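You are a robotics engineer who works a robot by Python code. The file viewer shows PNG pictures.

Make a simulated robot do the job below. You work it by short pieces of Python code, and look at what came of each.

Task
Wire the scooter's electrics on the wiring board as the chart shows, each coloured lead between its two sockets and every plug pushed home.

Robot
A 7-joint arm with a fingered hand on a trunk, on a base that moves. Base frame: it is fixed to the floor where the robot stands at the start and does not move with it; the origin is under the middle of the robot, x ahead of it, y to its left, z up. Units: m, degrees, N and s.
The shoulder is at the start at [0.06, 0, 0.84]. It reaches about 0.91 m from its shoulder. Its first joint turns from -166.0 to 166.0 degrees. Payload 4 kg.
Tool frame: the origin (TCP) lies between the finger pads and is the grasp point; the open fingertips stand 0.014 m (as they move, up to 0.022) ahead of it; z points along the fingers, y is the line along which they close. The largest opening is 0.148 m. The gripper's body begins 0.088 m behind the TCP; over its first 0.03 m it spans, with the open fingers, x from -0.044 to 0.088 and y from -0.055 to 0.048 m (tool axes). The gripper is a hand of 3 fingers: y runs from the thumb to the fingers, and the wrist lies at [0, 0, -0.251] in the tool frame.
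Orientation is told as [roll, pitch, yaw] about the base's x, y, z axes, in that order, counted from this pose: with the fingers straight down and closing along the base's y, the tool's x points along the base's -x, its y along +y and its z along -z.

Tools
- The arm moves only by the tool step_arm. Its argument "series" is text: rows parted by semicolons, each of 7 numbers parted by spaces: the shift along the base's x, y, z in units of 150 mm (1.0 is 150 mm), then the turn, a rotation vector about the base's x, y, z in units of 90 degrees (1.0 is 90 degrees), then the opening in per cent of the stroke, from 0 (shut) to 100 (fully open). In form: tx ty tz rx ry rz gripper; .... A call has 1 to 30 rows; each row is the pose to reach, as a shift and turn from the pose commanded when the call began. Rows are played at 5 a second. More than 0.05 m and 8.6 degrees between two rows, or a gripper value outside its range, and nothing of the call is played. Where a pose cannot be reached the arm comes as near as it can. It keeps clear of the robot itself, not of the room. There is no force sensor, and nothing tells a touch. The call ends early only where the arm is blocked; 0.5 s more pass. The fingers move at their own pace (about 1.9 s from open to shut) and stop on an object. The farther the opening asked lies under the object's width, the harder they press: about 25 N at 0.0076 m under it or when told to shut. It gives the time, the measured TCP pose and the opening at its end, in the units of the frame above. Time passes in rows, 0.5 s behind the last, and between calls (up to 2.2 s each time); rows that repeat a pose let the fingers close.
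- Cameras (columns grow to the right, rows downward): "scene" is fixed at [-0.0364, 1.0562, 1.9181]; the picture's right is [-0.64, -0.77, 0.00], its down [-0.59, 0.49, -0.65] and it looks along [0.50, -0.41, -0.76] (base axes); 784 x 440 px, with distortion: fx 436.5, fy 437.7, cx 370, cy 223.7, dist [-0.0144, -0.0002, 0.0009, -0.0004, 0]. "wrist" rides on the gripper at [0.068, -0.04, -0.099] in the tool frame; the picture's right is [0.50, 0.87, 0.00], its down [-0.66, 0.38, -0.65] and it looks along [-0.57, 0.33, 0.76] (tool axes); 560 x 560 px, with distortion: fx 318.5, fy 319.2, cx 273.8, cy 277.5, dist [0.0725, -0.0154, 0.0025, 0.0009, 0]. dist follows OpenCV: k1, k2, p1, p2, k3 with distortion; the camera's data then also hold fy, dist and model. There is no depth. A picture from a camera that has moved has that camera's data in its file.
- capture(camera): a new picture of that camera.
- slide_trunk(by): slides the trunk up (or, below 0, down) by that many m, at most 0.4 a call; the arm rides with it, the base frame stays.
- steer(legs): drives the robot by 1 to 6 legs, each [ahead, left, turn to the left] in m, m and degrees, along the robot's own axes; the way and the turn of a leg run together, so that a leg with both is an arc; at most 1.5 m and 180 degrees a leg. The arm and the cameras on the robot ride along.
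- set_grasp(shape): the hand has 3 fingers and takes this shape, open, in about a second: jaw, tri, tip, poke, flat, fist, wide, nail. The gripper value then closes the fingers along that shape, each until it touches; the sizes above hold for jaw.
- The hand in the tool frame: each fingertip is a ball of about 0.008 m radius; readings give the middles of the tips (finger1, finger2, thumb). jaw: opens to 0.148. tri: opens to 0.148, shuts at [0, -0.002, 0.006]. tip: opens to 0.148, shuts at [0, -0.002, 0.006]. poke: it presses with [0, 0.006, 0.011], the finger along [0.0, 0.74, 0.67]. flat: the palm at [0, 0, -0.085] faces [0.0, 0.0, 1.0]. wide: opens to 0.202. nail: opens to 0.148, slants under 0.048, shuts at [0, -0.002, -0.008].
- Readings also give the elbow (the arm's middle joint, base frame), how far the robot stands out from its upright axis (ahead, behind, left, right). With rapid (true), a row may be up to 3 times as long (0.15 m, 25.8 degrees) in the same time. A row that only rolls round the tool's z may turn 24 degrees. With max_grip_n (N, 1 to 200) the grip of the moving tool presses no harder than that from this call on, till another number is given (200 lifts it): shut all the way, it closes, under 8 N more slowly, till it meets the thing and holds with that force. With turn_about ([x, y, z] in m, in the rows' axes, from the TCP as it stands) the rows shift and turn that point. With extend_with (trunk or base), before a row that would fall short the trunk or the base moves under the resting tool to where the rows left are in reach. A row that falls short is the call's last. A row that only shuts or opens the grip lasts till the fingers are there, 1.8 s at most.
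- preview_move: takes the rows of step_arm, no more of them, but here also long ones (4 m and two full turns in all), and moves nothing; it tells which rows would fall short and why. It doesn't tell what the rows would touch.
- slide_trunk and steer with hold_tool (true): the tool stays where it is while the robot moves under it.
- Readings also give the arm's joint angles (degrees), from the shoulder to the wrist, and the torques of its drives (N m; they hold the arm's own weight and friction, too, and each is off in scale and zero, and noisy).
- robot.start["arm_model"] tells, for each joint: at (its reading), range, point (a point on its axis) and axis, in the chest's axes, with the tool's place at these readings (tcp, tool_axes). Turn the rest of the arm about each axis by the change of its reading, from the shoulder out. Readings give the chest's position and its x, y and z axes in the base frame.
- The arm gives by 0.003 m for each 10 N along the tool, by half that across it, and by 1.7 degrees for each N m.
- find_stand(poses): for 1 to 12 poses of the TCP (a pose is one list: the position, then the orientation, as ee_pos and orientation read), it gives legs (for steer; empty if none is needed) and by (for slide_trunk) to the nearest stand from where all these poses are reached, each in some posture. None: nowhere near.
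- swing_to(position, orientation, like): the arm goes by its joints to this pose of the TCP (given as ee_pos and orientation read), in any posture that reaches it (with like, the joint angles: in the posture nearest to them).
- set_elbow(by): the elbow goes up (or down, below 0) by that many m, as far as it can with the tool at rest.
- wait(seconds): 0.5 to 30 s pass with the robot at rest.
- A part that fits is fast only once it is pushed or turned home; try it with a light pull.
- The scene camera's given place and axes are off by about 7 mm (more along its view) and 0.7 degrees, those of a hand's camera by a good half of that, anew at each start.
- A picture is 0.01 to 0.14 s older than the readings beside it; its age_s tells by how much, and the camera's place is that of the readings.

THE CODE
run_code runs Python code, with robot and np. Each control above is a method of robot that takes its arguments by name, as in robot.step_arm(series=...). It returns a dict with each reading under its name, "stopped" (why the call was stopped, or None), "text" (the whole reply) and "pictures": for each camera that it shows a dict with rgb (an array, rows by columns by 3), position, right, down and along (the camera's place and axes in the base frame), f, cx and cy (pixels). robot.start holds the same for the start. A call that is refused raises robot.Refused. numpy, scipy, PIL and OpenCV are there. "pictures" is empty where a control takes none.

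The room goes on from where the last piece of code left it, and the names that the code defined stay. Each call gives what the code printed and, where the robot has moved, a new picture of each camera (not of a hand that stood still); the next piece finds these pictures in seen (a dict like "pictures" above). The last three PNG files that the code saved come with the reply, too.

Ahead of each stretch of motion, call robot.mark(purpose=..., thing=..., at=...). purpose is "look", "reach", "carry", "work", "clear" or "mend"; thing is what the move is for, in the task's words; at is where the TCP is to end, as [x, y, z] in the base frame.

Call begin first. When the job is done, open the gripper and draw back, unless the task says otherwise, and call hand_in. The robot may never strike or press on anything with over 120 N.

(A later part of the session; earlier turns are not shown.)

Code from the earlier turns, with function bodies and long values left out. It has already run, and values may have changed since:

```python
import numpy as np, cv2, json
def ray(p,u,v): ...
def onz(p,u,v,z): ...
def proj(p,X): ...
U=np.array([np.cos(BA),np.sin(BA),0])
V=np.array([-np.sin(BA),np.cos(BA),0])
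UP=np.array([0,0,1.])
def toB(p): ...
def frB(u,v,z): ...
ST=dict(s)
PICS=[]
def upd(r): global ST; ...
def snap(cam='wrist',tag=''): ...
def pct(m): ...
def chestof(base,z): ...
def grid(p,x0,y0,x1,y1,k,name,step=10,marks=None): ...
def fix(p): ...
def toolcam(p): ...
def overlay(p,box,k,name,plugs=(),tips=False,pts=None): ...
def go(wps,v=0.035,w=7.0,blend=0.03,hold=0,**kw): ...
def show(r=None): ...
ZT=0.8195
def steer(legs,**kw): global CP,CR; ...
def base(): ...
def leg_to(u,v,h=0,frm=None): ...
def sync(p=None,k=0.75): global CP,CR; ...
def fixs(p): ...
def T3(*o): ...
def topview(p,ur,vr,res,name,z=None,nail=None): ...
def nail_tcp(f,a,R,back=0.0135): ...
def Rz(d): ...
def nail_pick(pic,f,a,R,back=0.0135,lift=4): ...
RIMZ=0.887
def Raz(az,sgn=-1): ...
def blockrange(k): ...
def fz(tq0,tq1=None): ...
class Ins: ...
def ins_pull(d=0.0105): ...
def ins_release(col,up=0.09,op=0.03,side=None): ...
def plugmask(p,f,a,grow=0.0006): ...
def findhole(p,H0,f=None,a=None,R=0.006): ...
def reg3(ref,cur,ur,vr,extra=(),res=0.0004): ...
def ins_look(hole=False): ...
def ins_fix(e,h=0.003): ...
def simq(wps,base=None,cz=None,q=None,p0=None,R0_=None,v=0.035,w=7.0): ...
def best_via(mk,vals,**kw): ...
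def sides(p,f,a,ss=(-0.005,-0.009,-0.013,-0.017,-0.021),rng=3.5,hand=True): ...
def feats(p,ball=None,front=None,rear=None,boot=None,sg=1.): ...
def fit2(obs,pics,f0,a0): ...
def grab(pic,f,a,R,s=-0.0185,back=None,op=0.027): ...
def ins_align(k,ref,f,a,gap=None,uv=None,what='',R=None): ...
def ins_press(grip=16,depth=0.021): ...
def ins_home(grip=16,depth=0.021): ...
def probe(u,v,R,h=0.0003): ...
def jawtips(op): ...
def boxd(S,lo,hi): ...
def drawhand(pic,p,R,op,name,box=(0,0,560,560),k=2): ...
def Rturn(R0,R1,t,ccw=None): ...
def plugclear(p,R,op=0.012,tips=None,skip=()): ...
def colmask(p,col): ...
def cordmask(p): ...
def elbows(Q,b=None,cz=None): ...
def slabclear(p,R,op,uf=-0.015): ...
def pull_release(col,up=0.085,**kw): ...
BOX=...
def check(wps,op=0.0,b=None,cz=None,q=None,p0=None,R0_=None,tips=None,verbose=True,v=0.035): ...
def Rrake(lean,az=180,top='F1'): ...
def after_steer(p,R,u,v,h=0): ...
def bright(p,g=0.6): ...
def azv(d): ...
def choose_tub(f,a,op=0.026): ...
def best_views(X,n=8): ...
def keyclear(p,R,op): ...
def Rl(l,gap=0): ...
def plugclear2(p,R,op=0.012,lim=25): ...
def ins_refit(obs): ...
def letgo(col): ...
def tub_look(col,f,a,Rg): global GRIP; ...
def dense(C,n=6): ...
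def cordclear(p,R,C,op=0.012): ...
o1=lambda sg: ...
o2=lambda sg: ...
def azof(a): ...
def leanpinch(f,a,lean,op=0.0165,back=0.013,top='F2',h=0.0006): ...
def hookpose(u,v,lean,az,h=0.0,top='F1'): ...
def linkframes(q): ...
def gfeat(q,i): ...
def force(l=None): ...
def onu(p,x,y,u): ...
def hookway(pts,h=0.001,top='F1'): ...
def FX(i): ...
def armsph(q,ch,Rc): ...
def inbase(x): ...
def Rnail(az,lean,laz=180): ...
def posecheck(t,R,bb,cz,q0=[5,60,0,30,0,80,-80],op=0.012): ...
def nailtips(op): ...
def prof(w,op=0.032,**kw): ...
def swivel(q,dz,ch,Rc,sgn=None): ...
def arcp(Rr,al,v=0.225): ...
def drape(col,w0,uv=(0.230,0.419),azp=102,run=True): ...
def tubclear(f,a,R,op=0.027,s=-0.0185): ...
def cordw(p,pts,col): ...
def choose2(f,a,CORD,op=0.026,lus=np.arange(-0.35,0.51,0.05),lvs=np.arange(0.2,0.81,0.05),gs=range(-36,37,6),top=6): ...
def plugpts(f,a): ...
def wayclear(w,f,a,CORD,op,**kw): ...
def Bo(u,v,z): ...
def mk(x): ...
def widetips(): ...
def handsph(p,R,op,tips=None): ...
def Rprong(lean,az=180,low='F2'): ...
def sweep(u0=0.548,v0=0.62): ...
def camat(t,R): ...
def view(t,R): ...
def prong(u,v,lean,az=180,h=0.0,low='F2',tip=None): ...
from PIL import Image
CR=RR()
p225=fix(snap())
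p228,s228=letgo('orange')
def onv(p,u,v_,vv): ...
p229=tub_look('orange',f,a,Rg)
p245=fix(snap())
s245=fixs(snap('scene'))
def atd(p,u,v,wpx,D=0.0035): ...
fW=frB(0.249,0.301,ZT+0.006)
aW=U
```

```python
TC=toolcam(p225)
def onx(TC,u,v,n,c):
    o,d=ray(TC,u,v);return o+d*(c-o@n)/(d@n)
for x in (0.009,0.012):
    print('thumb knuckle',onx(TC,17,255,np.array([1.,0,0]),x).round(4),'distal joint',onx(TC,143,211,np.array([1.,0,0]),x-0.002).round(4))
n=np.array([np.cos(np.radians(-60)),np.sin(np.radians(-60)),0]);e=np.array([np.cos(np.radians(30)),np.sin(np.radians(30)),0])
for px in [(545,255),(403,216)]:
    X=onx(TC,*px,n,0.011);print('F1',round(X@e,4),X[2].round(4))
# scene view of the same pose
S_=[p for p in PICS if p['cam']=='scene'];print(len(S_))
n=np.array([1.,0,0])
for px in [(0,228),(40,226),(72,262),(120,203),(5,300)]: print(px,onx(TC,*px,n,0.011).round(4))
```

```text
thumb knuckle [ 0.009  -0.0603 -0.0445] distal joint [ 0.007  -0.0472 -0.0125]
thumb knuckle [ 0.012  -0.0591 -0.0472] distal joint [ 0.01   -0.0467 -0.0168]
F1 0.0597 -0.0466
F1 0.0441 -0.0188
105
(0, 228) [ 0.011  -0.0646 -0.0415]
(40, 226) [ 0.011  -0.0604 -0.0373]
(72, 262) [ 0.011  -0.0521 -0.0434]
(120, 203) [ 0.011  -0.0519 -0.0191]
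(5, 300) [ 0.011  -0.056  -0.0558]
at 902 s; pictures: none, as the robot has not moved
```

```python
print('floor edge',[toB(onz(p228,*px,0.8225)).round(4) for px in [(270,235),(300,257)]],[toB(onz(p229,*px,0.8225)).round(4) for px in [(277,245),(300,190)]])
print('rim',[toB(onz(p228,*px,0.887)).round(4) for px in [(220,267),(250,283),(400,373),(50,172)]],[toB(onz(p229,*px,0.887)).round(4) for px in [(385,190),(440,70),(320,348),(300,410)]])
print(RIMZ)
cand=[i for i,p in enumerate(PICS) if p['cam']=='wrist' and 0<proj(fix(p),frB(0.24,0.375,0.84))[0][0]<560 and 0<proj(fix(p),frB(0.24,0.375,0.84))[0][1]<560 and toB(p['position'])[1]<0.3 and (frB(0.24,0.375,0.84)-p['position'])@np.array(p['along'])>0.05]
print([(i,toB(PICS[i]['position']).round(2).tolist()) for i in cand])
```

```text
floor edge [array([0.2644, 0.3755, 0.8225]), array([0.3001, 0.3747, 0.8225])] [array([0.2103, 0.3758, 0.8225]), array([0.2465, 0.3732, 0.8225])]
rim [array([0.2227, 0.371 , 0.887 ]), array([0.2455, 0.3718, 0.887 ]), array([0.425 , 0.3683, 0.887 ]), array([0.131 , 0.3705, 0.887 ])] [array([0.259 , 0.3709, 0.887 ]), array([0.3047, 0.3703, 0.887 ]), array([0.178 , 0.3687, 0.887 ]), array([0.1383, 0.3645, 0.887 ])]
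0.887
[(0, [-0.31, 0.08, 1.12]), (1, [-0.14, 0.14, 1.12]), (12, [0.02, 0.17, 1.07]), (13, [0.17, 0.15, 0.96]), (22, [0.1, 0.2, 1.08]), (299, [0.17, 0.15, 0.99]), (323, [0.11, 0.19, 1.09]), (324, [0.0, 0.2, 1.09])]
at 902 s; pictures: none, as the robot has not moved
```

```python
Rn=Raz(0,+1)
w=[(frB(0.252,1.082,0.975),None,pct(0.02)),(frB(0.225,1.05,1.03),Rturn(CR,Rn,(0.3,0.15)),None)]
check(w,0.02)
robot.mark(purpose='clear',thing='orange lead',at=list(map(float,w[-1][0])))
w=[(x[0],x[1],None) for x in w]
go(w,v=0.025,blend=0.01);show();print(force())
p246=fix(snap());s246=fixs(snap('scene'))
grid(bright(s246,0.75),190,230,330,360,8,'b4.png',step=10)
```

```text
rows 6 ik err 0.0001 q end [ 27.  49.  32.  50. -30.  78.  45.] travel 49 max|q| [27. 53. 32. 58. 37. 78. 50.] min q4 50.0 
  clear mm {'shelf': (58, 5, 3)}
t 903.6 stopped None B [0.2252 1.0513 1.0288] ori [11.3, 1.5, -130.1] open 0.0256 meas-cmd mm [ 0.   1.3 -1.2] [-0.1  0.2 -0. ]
  q [25.3, 48.5, 30.8, 49.2, -29.6, 77.8, 45.4] tq [-0.05, -13.17, 2.54, -6.98, -0.08, -0.17, -0.01] chest z 1.0597
  tips [[18.4, 10.1, 5.8], [-18.0, 9.5, 6.0], [-0.1, -21.1, 6.3]]
(array([-0.2,  0.2,  0.4]), array([-0.44,  0.37, -0.39, -0.28, -0.06,  0.05, -0.  ]))
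at 904 s; pictures: scene, wrist, b4.png
```

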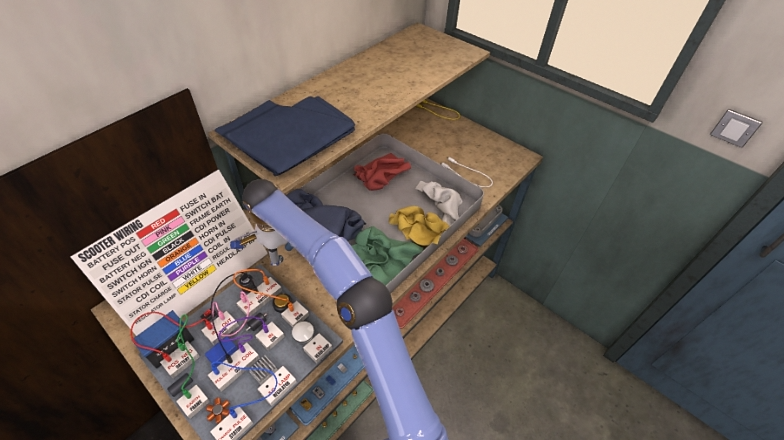

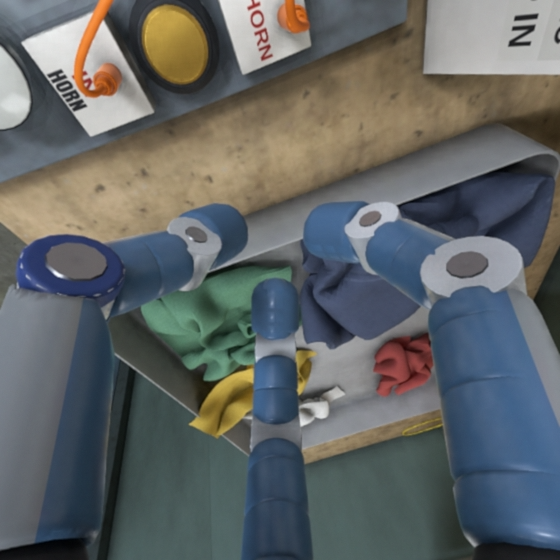

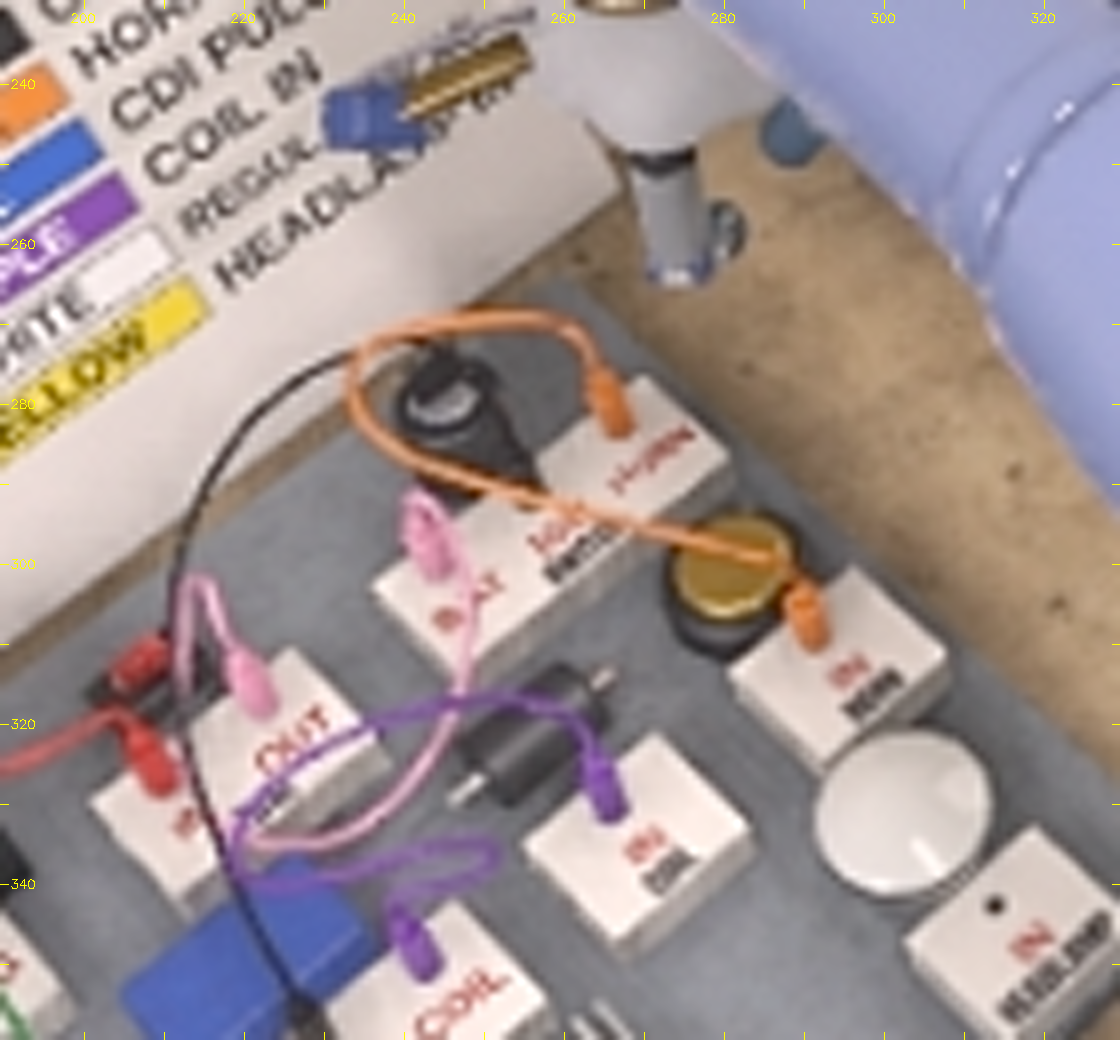

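```python
Rn=Raz(0,+1)
w=[(frB(0.17,1.05,1.025),Rturn(CR,Rn,(0.6,0.45)),None),(frB(0.105,1.075,0.985),Rn,None)]
Q,e,m=check(w,0.025)
p1,R1,b1=after_steer(w[-1][0],Rn,-0.39,0.345);print(toB(p1))
for vv in (0.5,0.7,0.9):
    p_,R_,b_=after_steer(w[-1][0],Rn,-0.39,vv);ch,Rc=chestof(b_,1.0597);S=np.r_[handsph(p_,R_,0.025),armsph(Q[-1],ch,Rc)];print(vv,round(1e3*boxd(S,*BOX['shelf']).min()))
robot.mark(purpose='reach',thing='white lead plug',at=list(map(float,frB(0.236,0.295,0.82))))
go(w,v=0.035)
steer([leg_to(-0.39,0.345)]);show();print(base())
p247=fix(snap());s247=fixs(snap('scene'))
```

```text
rows 9 ik err 0.0001 q end [ 34.  33.  27.  83. -15.  68.  85.] travel 126 max|q| [34. 48. 31. 83. 30. 78. 85.] min q4 49.0 
  clear mm {}
[0.1659 0.2051 0.985 ]
0.5 47
0.7 47
0.9 47
t 910.7 stopped None B [0.1536 0.2402 0.9823] ori [0.1, -0.3, -174.4] open 0.0258 meas-cmd mm [ 0.9 -0.3 -3.7] [-0.1  0.3  0.2]
  q [33.1, 33.3, 27.0, 82.4, -15.7, 68.3, 86.1] tq [0.21, -11.11, 2.58, -6.58, 0.05, -0.02, 0.01] chest z 1.0599
  tips [[18.4, 10.1, 5.8], [-18.0, 9.5, 6.0], [-0.1, -21.1, 6.3]]
[-0.404   0.3806 -0.7   ]
at 911 s; pictures: scene, wrist
```

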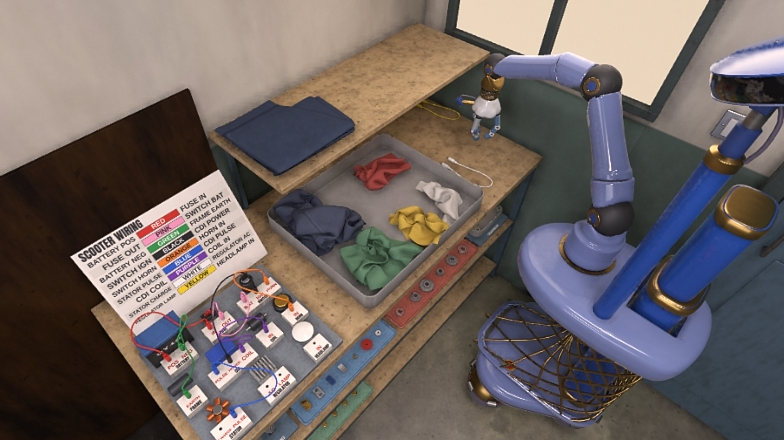

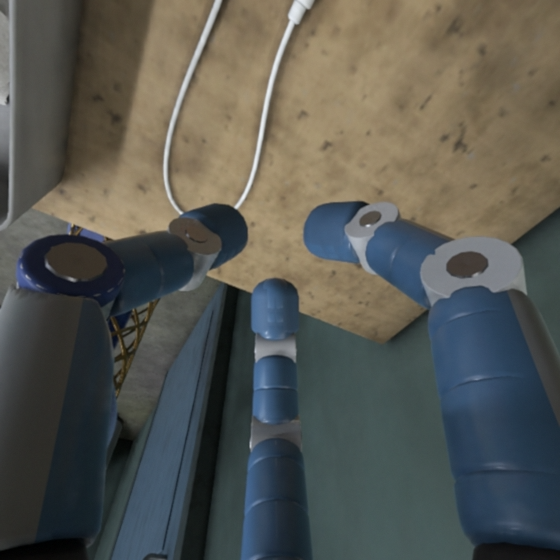

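```python
print([toB(onz(p247,*px,z)).round(4) for px,z in [((296,20),ZT+0.006),((217,0),ZT+0.0015),((8,120),0.887),((70,100),ZT)]])
f=frB(0.2495,0.3,ZT+0.006);a=U.copy();Rn=Rnail(0,3,-90)
c=nail_tcp(f,a,Rn);ph=c+0.035*UP-0.008*V
w=[(frB(0.21,0.272,0.895),Rn,pct(0.032)),(ph,Rn,None)]
check(w,0.032,tips=nailtips(0.032))
upd(robot.set_grasp(shape='nail'));GRIP=100.
go(w,v=0.022,hold=2);show()
p248=fix(snap());overlay(bright(p248,0.9),(200,130,400,330),5,'a.png',plugs=[(f,a)],tips=True)
```

```text
[array([0.2145, 0.2601, 0.8255]), array([0.199 , 0.3051, 0.821 ]), array([0.1039, 0.3754, 0.887 ]), array([0.0992, 0.3744, 0.8195])]
rows 7 ik err 0.0002 q end [ 23.  55.  25.  67. -19.  62.  91.] travel 64 max|q| [33. 55. 27. 82. 19. 68. 91.] min q4 67.0 
  clear mm {'shelf': (14, 5, 3), 'tubR': (20, 6, 2), 'bench': (32, 6, 0)}
t 914.5 stopped None B [0.2389 0.2861 0.8516] ori [-2.9, -0.3, -173.5] open 0.0323 meas-cmd mm [ 3.  -0.6 -3.2] [-0.1  0.3  0.1]
  q [21.9, 55.2, 22.8, 66.6, -17.8, 62.4, 89.7] tq [0.45, -14.28, 3.31, -5.94, 0.09, -0.1, -0.03] chest z 1.0599
  tips [[20.6, 12.4, -7.8], [-19.7, 11.7, -8.1], [-0.4, -25.2, -7.7]]
at 914 s; pictures: scene, wrist, a.png
```

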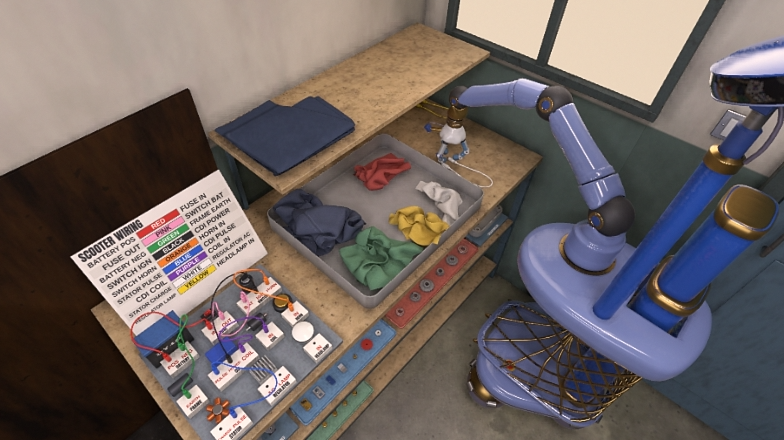

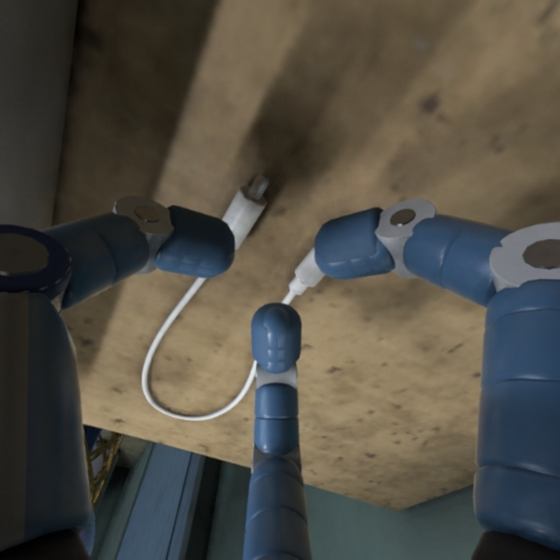

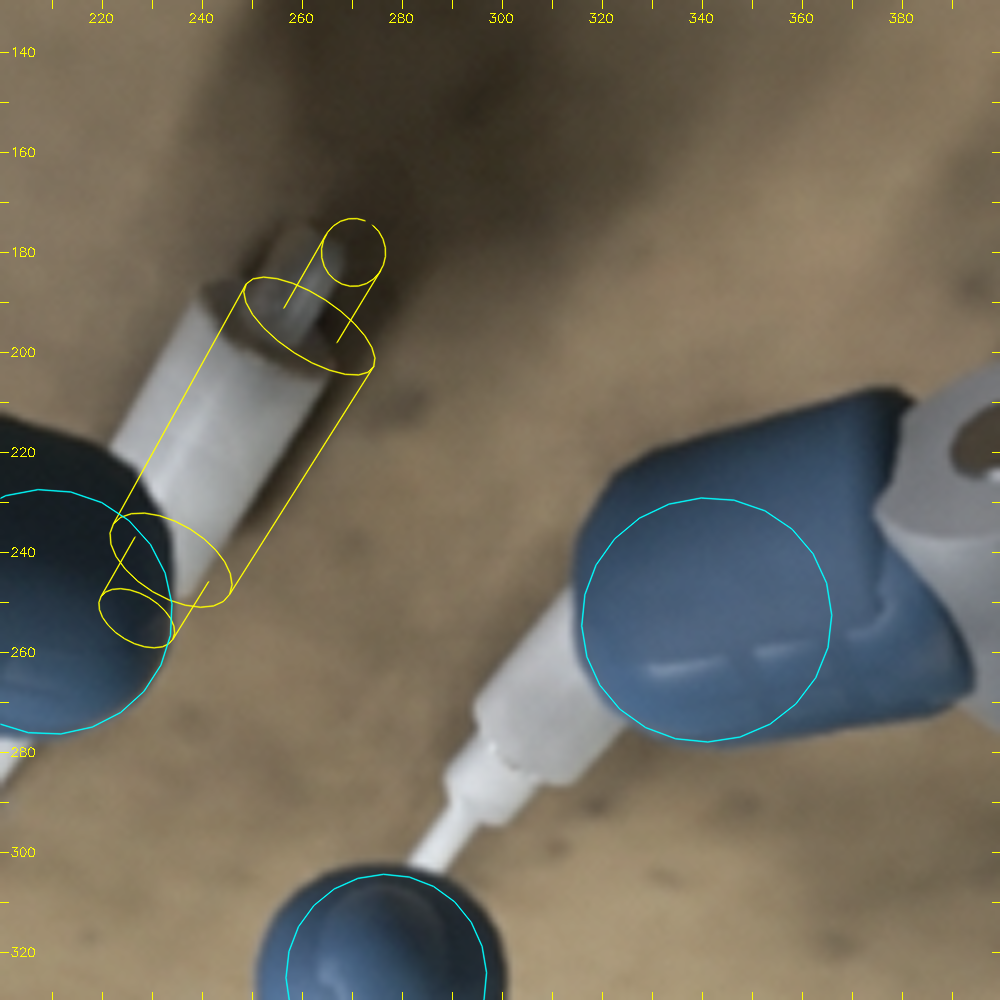

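```python
z=ZT+0.006
ball=onz(p248,261.2,181.3,z);fr=onz(p248,252.6,195.5,z);m1=onz(p248,(222+250)/2,(218+230)/2,z);cd=onz(p248,201,282,ZT+0.004)
print(toB(ball).round(4),toB(fr).round(4),toB(m1).round(4),toB(cd).round(4))
print('tub foot',[toB(onz(p248,*px,ZT)).round(4) for px in [(76,20),(66,130),(56,215)]])
print('other',toB(onz(p248,295,288,z)).round(4),toB(onz(p248,305,277,z)).round(4))
a=(ball-m1);a[2]=0;a/=np.linalg.norm(a);f=ball-0.007*a;azp=np.degrees(np.arctan2(a@V,a@U));print(toB(f).round(4),azp)
Rn=Rnail(azp,3.5,-90);c=nail_tcp(f,a,Rn);kn=c+Rn@np.array([0,-0.060,-0.046]);print('knuckle centre',toB(kn).round(4))
overlay(bright(p248,0.9),(200,130,400,330),5,'a.png',plugs=[(f,a)],tips=True)
topview(p248,(0.12,0.34),(0.2,0.39),0.0003,'b.png',nail=[(c,Rn,0.032)])
```

```text
[0.2542 0.3027 0.8255] [0.2473 0.3029 0.8255] [0.232  0.303  0.8255] [0.1913 0.3034 0.8235]
tub foot [array([0.2663, 0.3744, 0.8195]), array([0.2307, 0.3733, 0.8195]), array([0.1901, 0.3724, 0.8195])]
other [0.2147 0.2619 0.8255] [0.2232 0.2616 0.8255]
[0.2472 0.3028 0.8255] -0.6734383121103471
knuckle centre [0.2344 0.355  0.8694]
at 914 s; pictures: a.png, b.png
```

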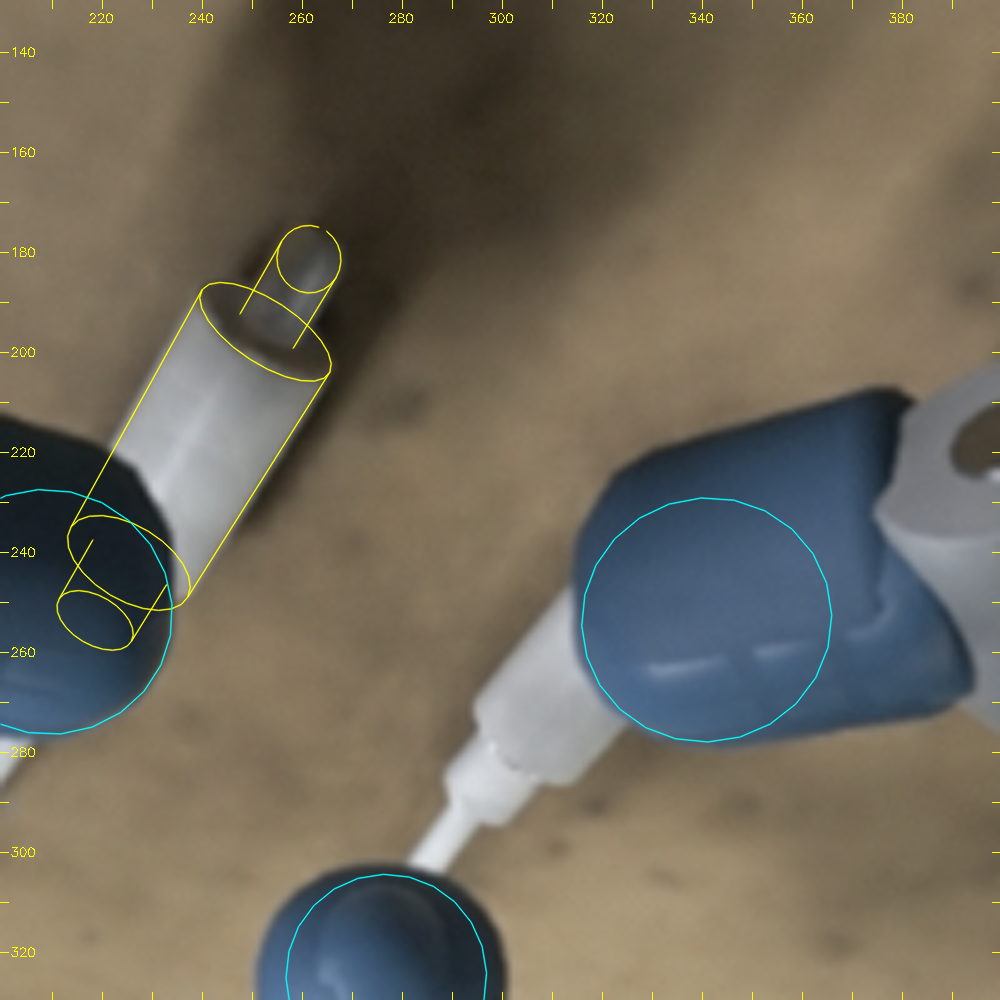

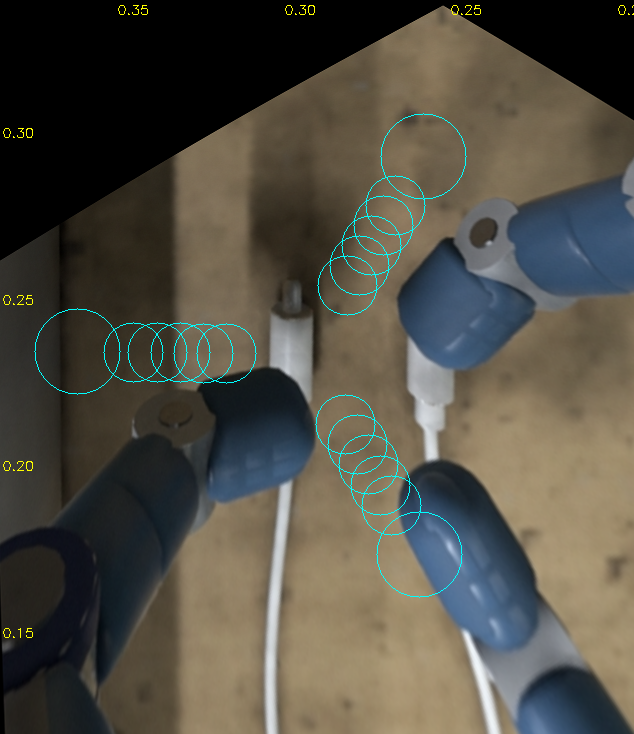

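```python
nail_pick(p248,f,a,Rn)
p249=fix(snap());overlay(bright(p249,0.9),(200,170,360,350),6,'a.png',tips=True)
```

```text
down [0.2302 0.2979 0.8215] want [0.2337 0.298  0.8198]
t 917.3 stopped None B [0.2303 0.2981 0.8211] ori [-3.6, -0.4, -174.1] open 0.0156 meas-cmd mm [-0.6 -1.2 -2.2] [-0.2  0.7  0.2]
  q [22.2, 57.0, 24.0, 70.0, -19.6, 57.8, 92.3] tq [0.22, -13.43, 3.6, -6.07, 0.08, -0.09, -0.02] chest z 1.0594
  tips [[11.7, 6.6, -9.4], [-11.4, 5.6, -8.2], [-0.3, -17.0, -8.4]]
t 918.5 stopped None B [0.2315 0.2997 0.8516] ori [-3.6, -0.4, -174.1] open 0.0144 meas-cmd mm [ 0.5  0.5 -3.7] [-0.2  0.7  0.2]
  q [22.3, 54.1, 24.4, 69.5, -18.4, 61.0, 91.8] tq [0.31, -13.51, 3.51, -6.28, 0.13, 0.09, -0.03] chest z 1.0594
  tips [[10.7, 6.5, -8.8], [-10.6, 6.9, -9.3], [0.7, -15.9, -8.1]]
at 919 s; pictures: scene, wrist, a.png
```

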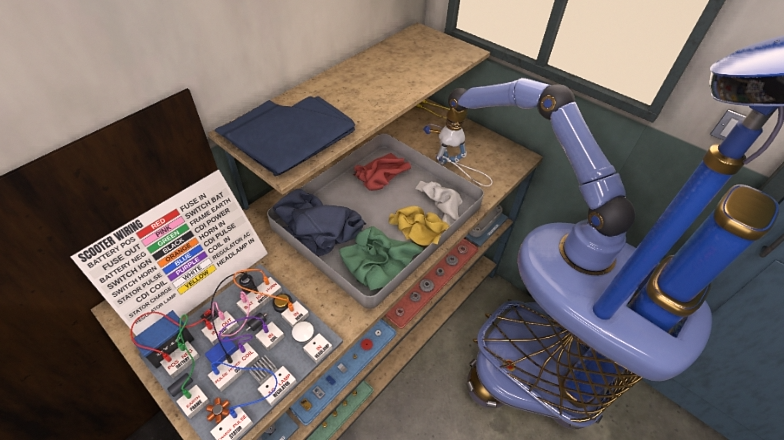

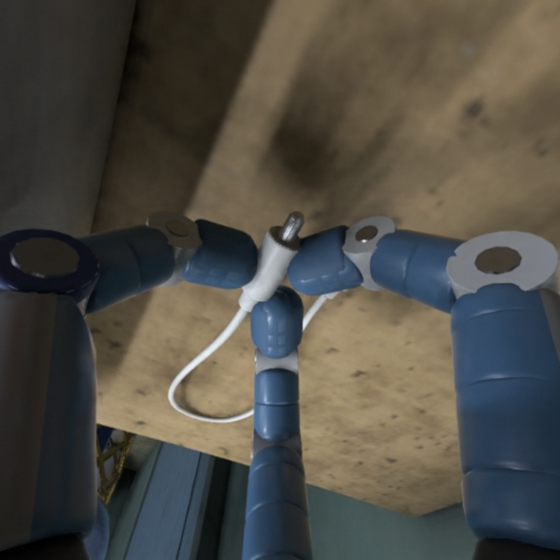

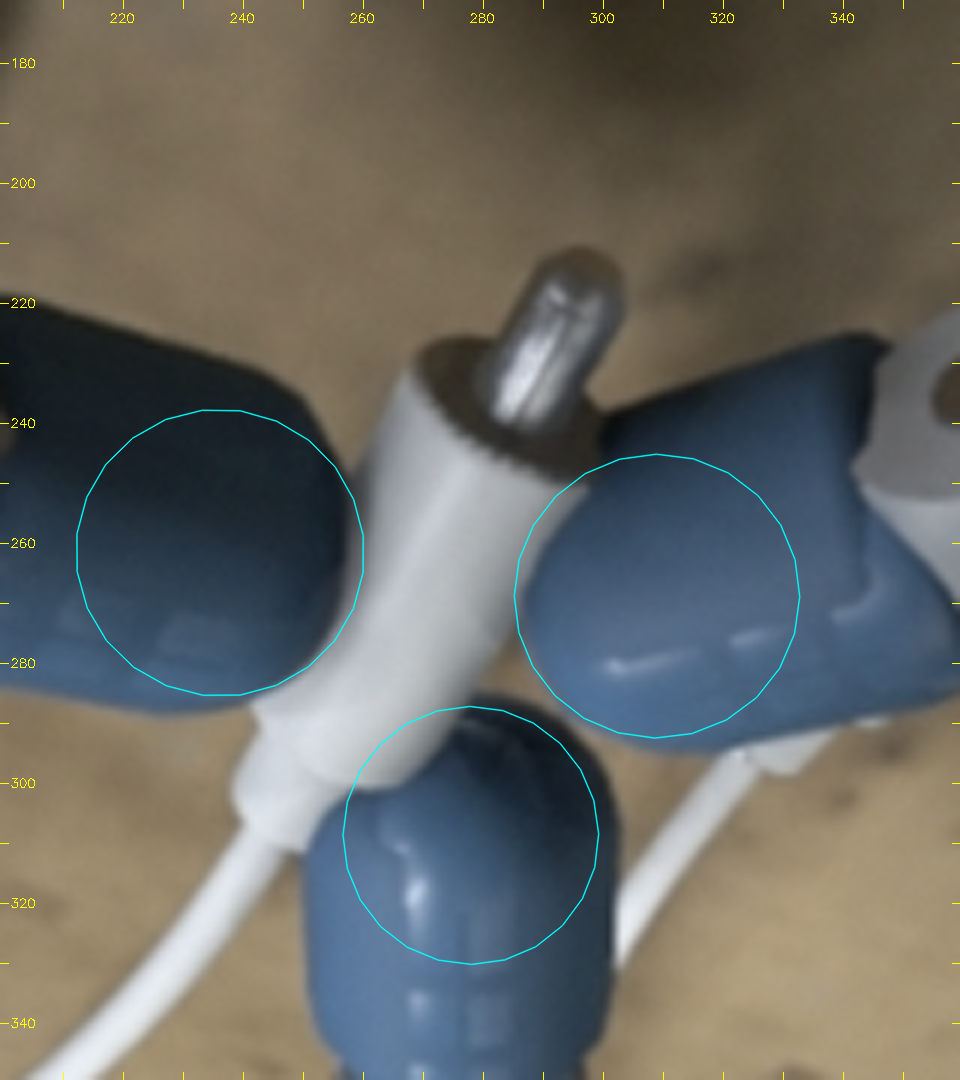

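```python
sync(p249)
w=[(frB(0.205,0.28,0.905),Rnail(6,4),None),(frB(0.17,0.25,0.99),Rnail(25,4),None),(frB(0.155,0.20,1.11),Rnail(55,3),None),(frB(0.175,0.165,1.195),Rnail(80,3),None)]
Q,e,m=check(w,0.014,tips=nailtips(0.014),v=0.03);print(Q[::3].round(0))
w2=[(frB(0.185,0.22,1.14),Rnail(90,4),None),(frB(0.20,0.31,1.02),Rnail(95,6),None),(frB(0.212,0.365,0.95),Rnail(97,7),None,-3)]
Q2,e,m=check([x[:3] for x in w2]+[(frB(0.228,0.39,0.922),Rnail(99,6),None),(frB(0.23,0.419,0.8935),Rnail(102,5),None)],0.014,tips=nailtips(0.014),v=0.03,q=Q[-1],p0=w[-1][0],R0_=w[-1][1])
```

```text
rows 16 ik err 0.0267 q end [ 28.  49.  40.  16. -33. 114.  -7.] travel 365 max|q| [ 42.  54.  42.  83.  33. 115.  92.] min q4 13.0 
  clear mm {'shelf': (20, 0, 3), 'tubR': (18, 0, 2), 'bench': (37, 0, 1)}
[[ 22.  54.  24.  70. -18.  61.  92.]
 [ 26.  44.  26.  79. -20.  58.  86.]
 [ 34.  35.  32.  83. -19.  64.  68.]
 [ 41.  32.  37.  75. -19.  76.  45.]
 [ 42.  35.  41.  58. -22.  91.  21.]
 [ 27.  50.  37.  13. -31. 115.  -6.]]
rows 16 ik err 0.0071 q end [ 19.  50.  40.  78. -35.  60.  14.] travel 249 max|q| [ 37.  50.  45.  82.  35. 115.  14.] min q4 13.0 
  clear mm {'shelf': (30, 15, 3), 'tubR': (25, 14, 1)}
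at 919 s; pictures: none, as the robot has not moved
```

```python
w=[(frB(0.205,0.28,0.905),Rnail(6,4),None),(frB(0.175,0.25,0.99),Rnail(25,7),None),(frB(0.165,0.20,1.11),Rnail(55,13),None),(frB(0.18,0.165,1.195),Rnail(80,20),None)]
Q,e,m=check(w,0.014,tips=nailtips(0.014),v=0.03);print(Q[::3].round(0))
w2=[(frB(0.19,0.22,1.14),Rnail(90,17),None),(frB(0.205,0.31,1.02),Rnail(95,11),None),(frB(0.215,0.365,0.95),Rnail(97,8),None,-3)]
Q2,e2,m2=check([x[:3] for x in w2]+[(frB(0.228,0.39,0.922),Rnail(99,6),None),(frB(0.23,0.419,0.8935),Rnail(102,5),None)],0.014,tips=nailtips(0.014),v=0.03,q=Q[-1],p0=w[-1][0],R0_=w[-1][1])
if e<0.002 and m['shelf'][0]>0.012:
    robot.mark(purpose='carry',thing='white lead (lay it square to the tub rim for an end-on regrip)',at=list(map(float,frB(0.23,0.419,0.8935))))
    go(w,v=0.03,blend=0.02);show()
    p250=fix(snap());s250=fixs(snap('scene'));grid(bright(s250,0.8),420,20,560,200,5,'b.png')
```

```text
rows 16 ik err 0.0002 q end [ 52.  30.  49.  58. -18.  81.  -2.] travel 254 max|q| [52. 54. 49. 85. 20. 81. 92.] min q4 58.0 
  clear mm {'shelf': (20, 0, 3), 'tubR': (18, 0, 2), 'bench': (37, 0, 1)}
[[ 22.  54.  24.  70. -18.  61.  92.]
 [ 26.  44.  26.  80. -20.  58.  86.]
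 [ 35.  34.  33.  85. -19.  60.  67.]
 [ 44.  29.  39.  81. -18.  67.  43.]
 [ 51.  27.  45.  72. -17.  74.  20.]
 [ 52.  30.  49.  60. -18.  80.  -0.]]
rows 16 ik err 0.0001 q end [ 20.  50.  42.  78. -37.  60.  15.] travel 155 max|q| [52. 50. 50. 83. 37. 81. 15.] min q4 58.0 
  clear mm {'shelf': (30, 15, 3), 'tubR': (25, 14, 1)}
t 922.2 stopped None B [0.1801 0.1643 1.1959] ori [19.8, 3.4, -92.8] open 0.0135 meas-cmd mm [ 0.2 -0.6  0.9] [-0.  -0.1  0.2]
  q [52.7, 29.6, 48.7, 58.3, -17.6, 80.8, -3.0] tq [0.56, -10.25, 3.85, -6.55, 0.17, -0.51, -0.02] chest z 1.0591
  tips [[10.5, 6.0, -7.9], [-11.3, 6.4, -8.9], [0.7, -15.9, -8.1]]
at 922 s; pictures: scene, wrist, b.png
```

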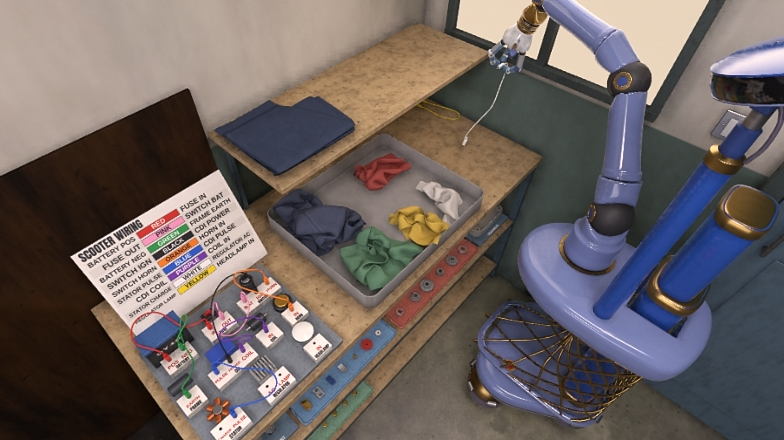

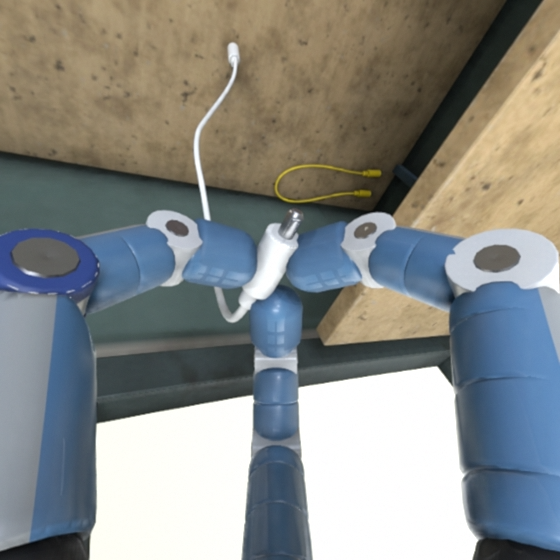

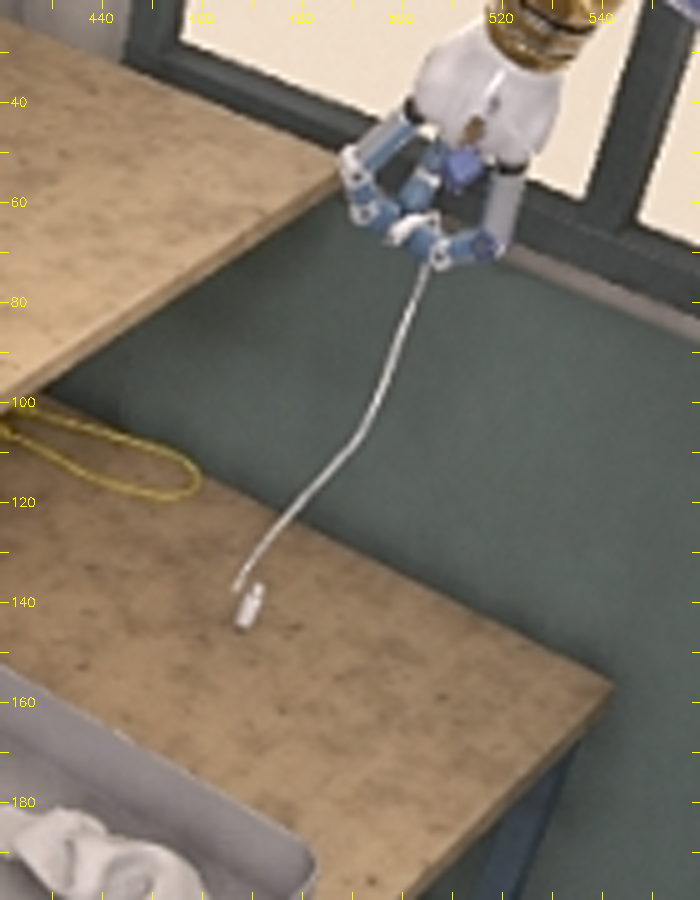

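```python
ims=[];pp=[]
for i in range(3):
    p=fix(snap());s=fixs(snap('scene'));pp.append((p,s));print(ST['time_s'])
    ims.append(np.vstack([grid(p,130,0,310,200,2,None,step=10),grid(bright(s,0.8),440,100,500,165,6,None,step=5)]))
Image.fromarray(np.hstack(ims)).save('a6.png')
```

```text
922.2
922.2
922.2
at 925 s; pictures: a6.png
```

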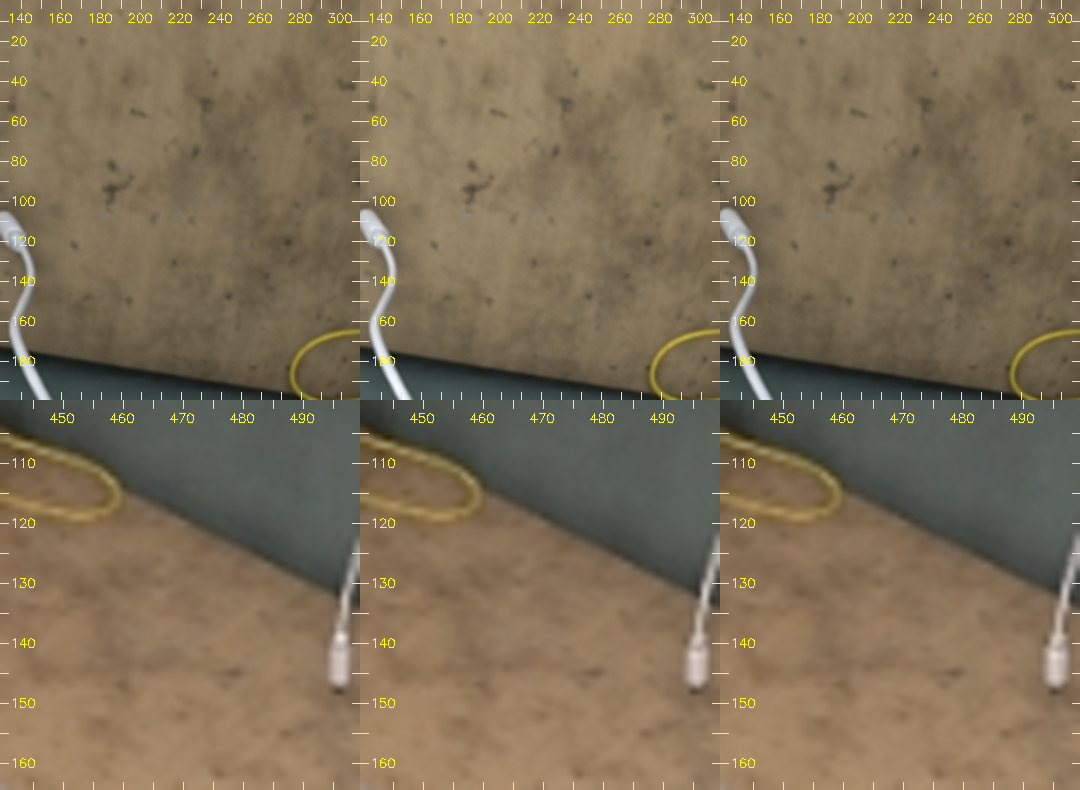

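```python
print(T3((p250,233,52),(s250,469.5,141.5)),T3((pp[0][0],133,110),(pp[0][1],496,144)))
p=fix(snap());s=fixs(snap('scene'))
Image.fromarray(np.vstack([grid(p,70,0,310,200,3,None,step=10),grid(bright(s,0.8),440,100,530,165,8,None,step=5)])).save('a7.png')
```

```text
(array([0.2328, 0.1757, 0.8704]), 11.3) (array([0.1541, 0.0857, 0.8432]), 0.2)
at 925 s; pictures: a7.png
```

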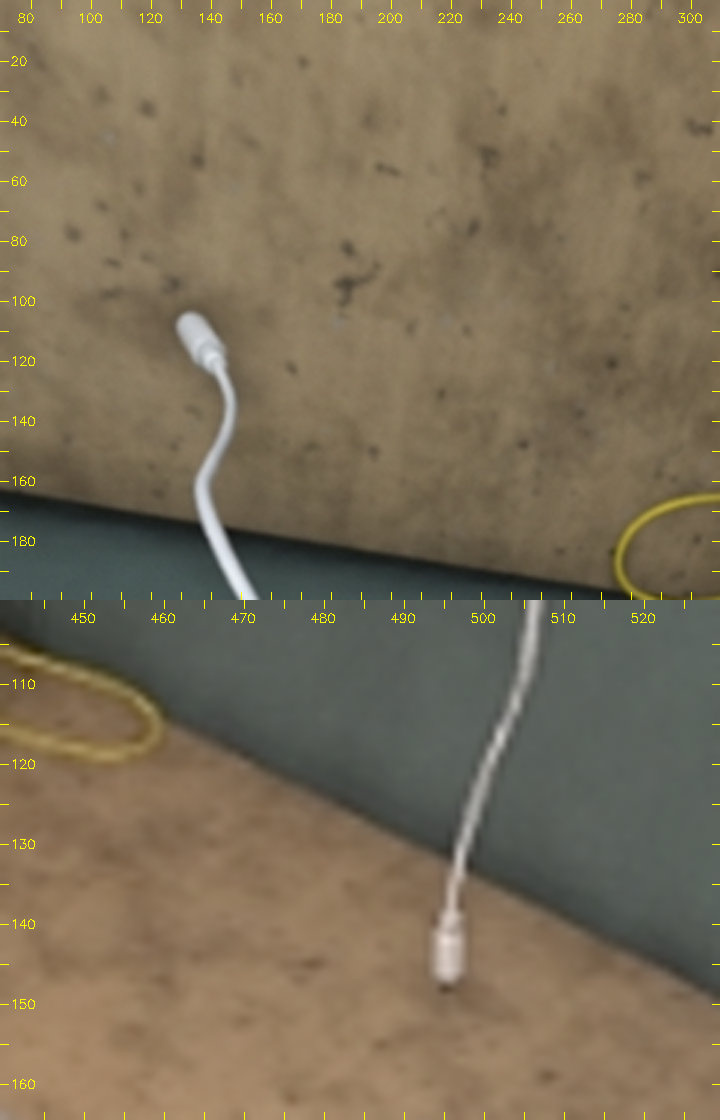

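```python
w2=[(frB(0.192,0.215,1.145),Rnail(90,17),None),(frB(0.212,0.31,1.03),Rnail(95,12),None),(frB(0.222,0.365,0.955),Rnail(97,9),None,-3)]
drape('white',w2,uv=(0.236,0.419))
p251=fix(snap());s251=fixs(snap('scene'));grid(bright(s251,0.8),400,110,540,210,8,'b.png')
```

```text
rows 19 ik err 0.0002 q end [ 19.  51.  41.  76. -36.  61.  14.] travel 159 max|q| [53. 51. 50. 82. 36. 81. 14.] min q4 58.0 
  clear mm {'shelf': (23, 17, 3), 'tubR': (27, 18, 1)}
t 929.4 stopped None B [0.2368 0.4193 0.8923] ori [4.8, -0.9, -71.6] open 0.0138 meas-cmd mm [ 0.8  0.4 -1.2] [0.1 0.1 0. ]
  q [19.0, 50.5, 40.5, 76.6, -35.8, 60.4, 13.6] tq [0.72, -12.62, 5.45, -5.93, 0.07, -0.18, -0.05] chest z 1.0592
  tips [[12.9, 5.6, -9.4], [-11.3, 6.4, -8.9], [0.7, -15.9, -8.1]]
at 930 s; pictures: scene, wrist, b.png
```

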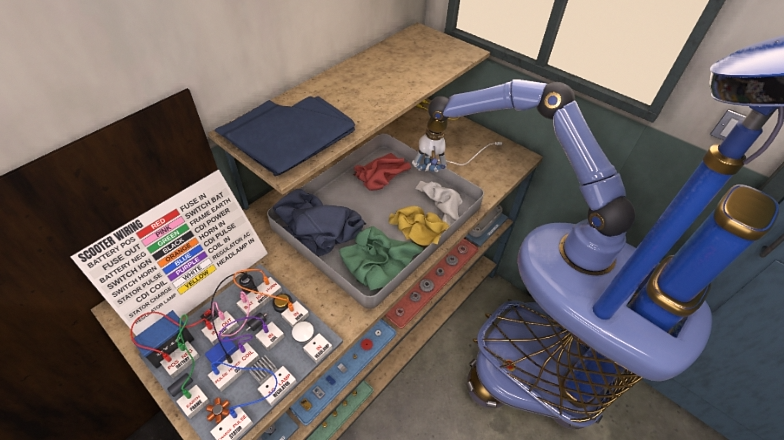

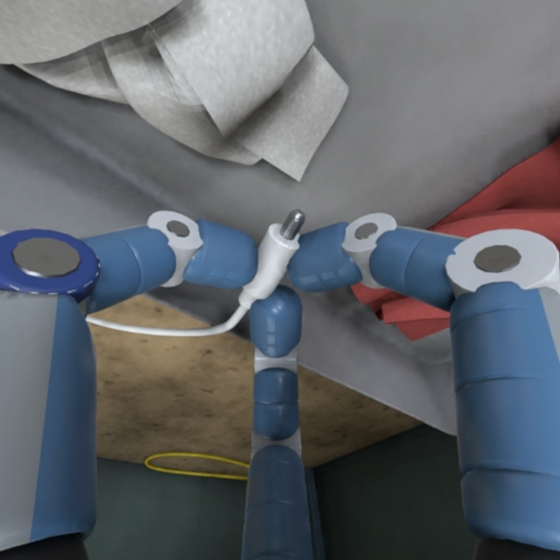

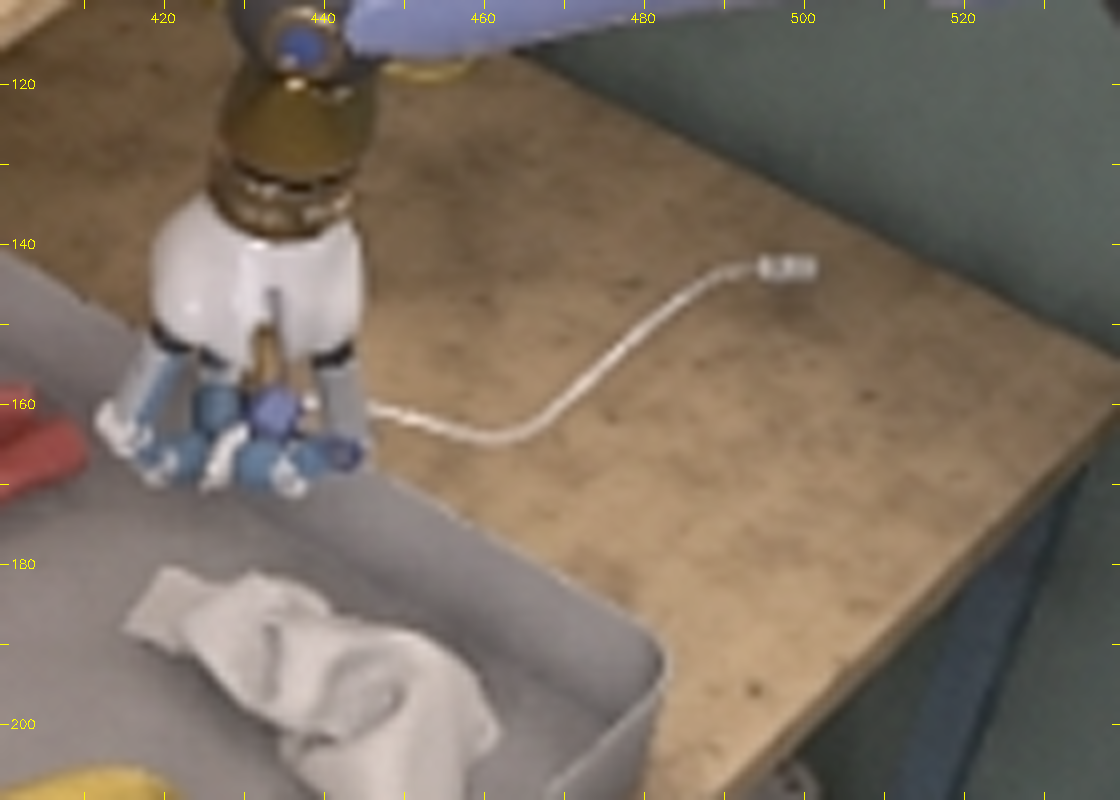

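```python
p252,s252=letgo('white')
```

```text
t 933.2 stopped None B [0.2172 0.4283 0.9447] ori [4.9, -0.7, -71.6] open 0.0386 meas-cmd mm [-1.8  0.1 -0.3] [0.3 0.1 0. ]
  q [21.0, 44.4, 44.1, 79.0, -33.5, 64.5, 14.2] tq [0.18, -11.52, 4.88, -6.2, 0.02, 0.03, -0.03] chest z 1.0588
  tips [[24.2, 14.1, -7.2], [-23.9, 14.2, -8.8], [0.7, -28.2, -8.4]]
at 933 s; pictures: scene, wrist, b.png, a.png
```

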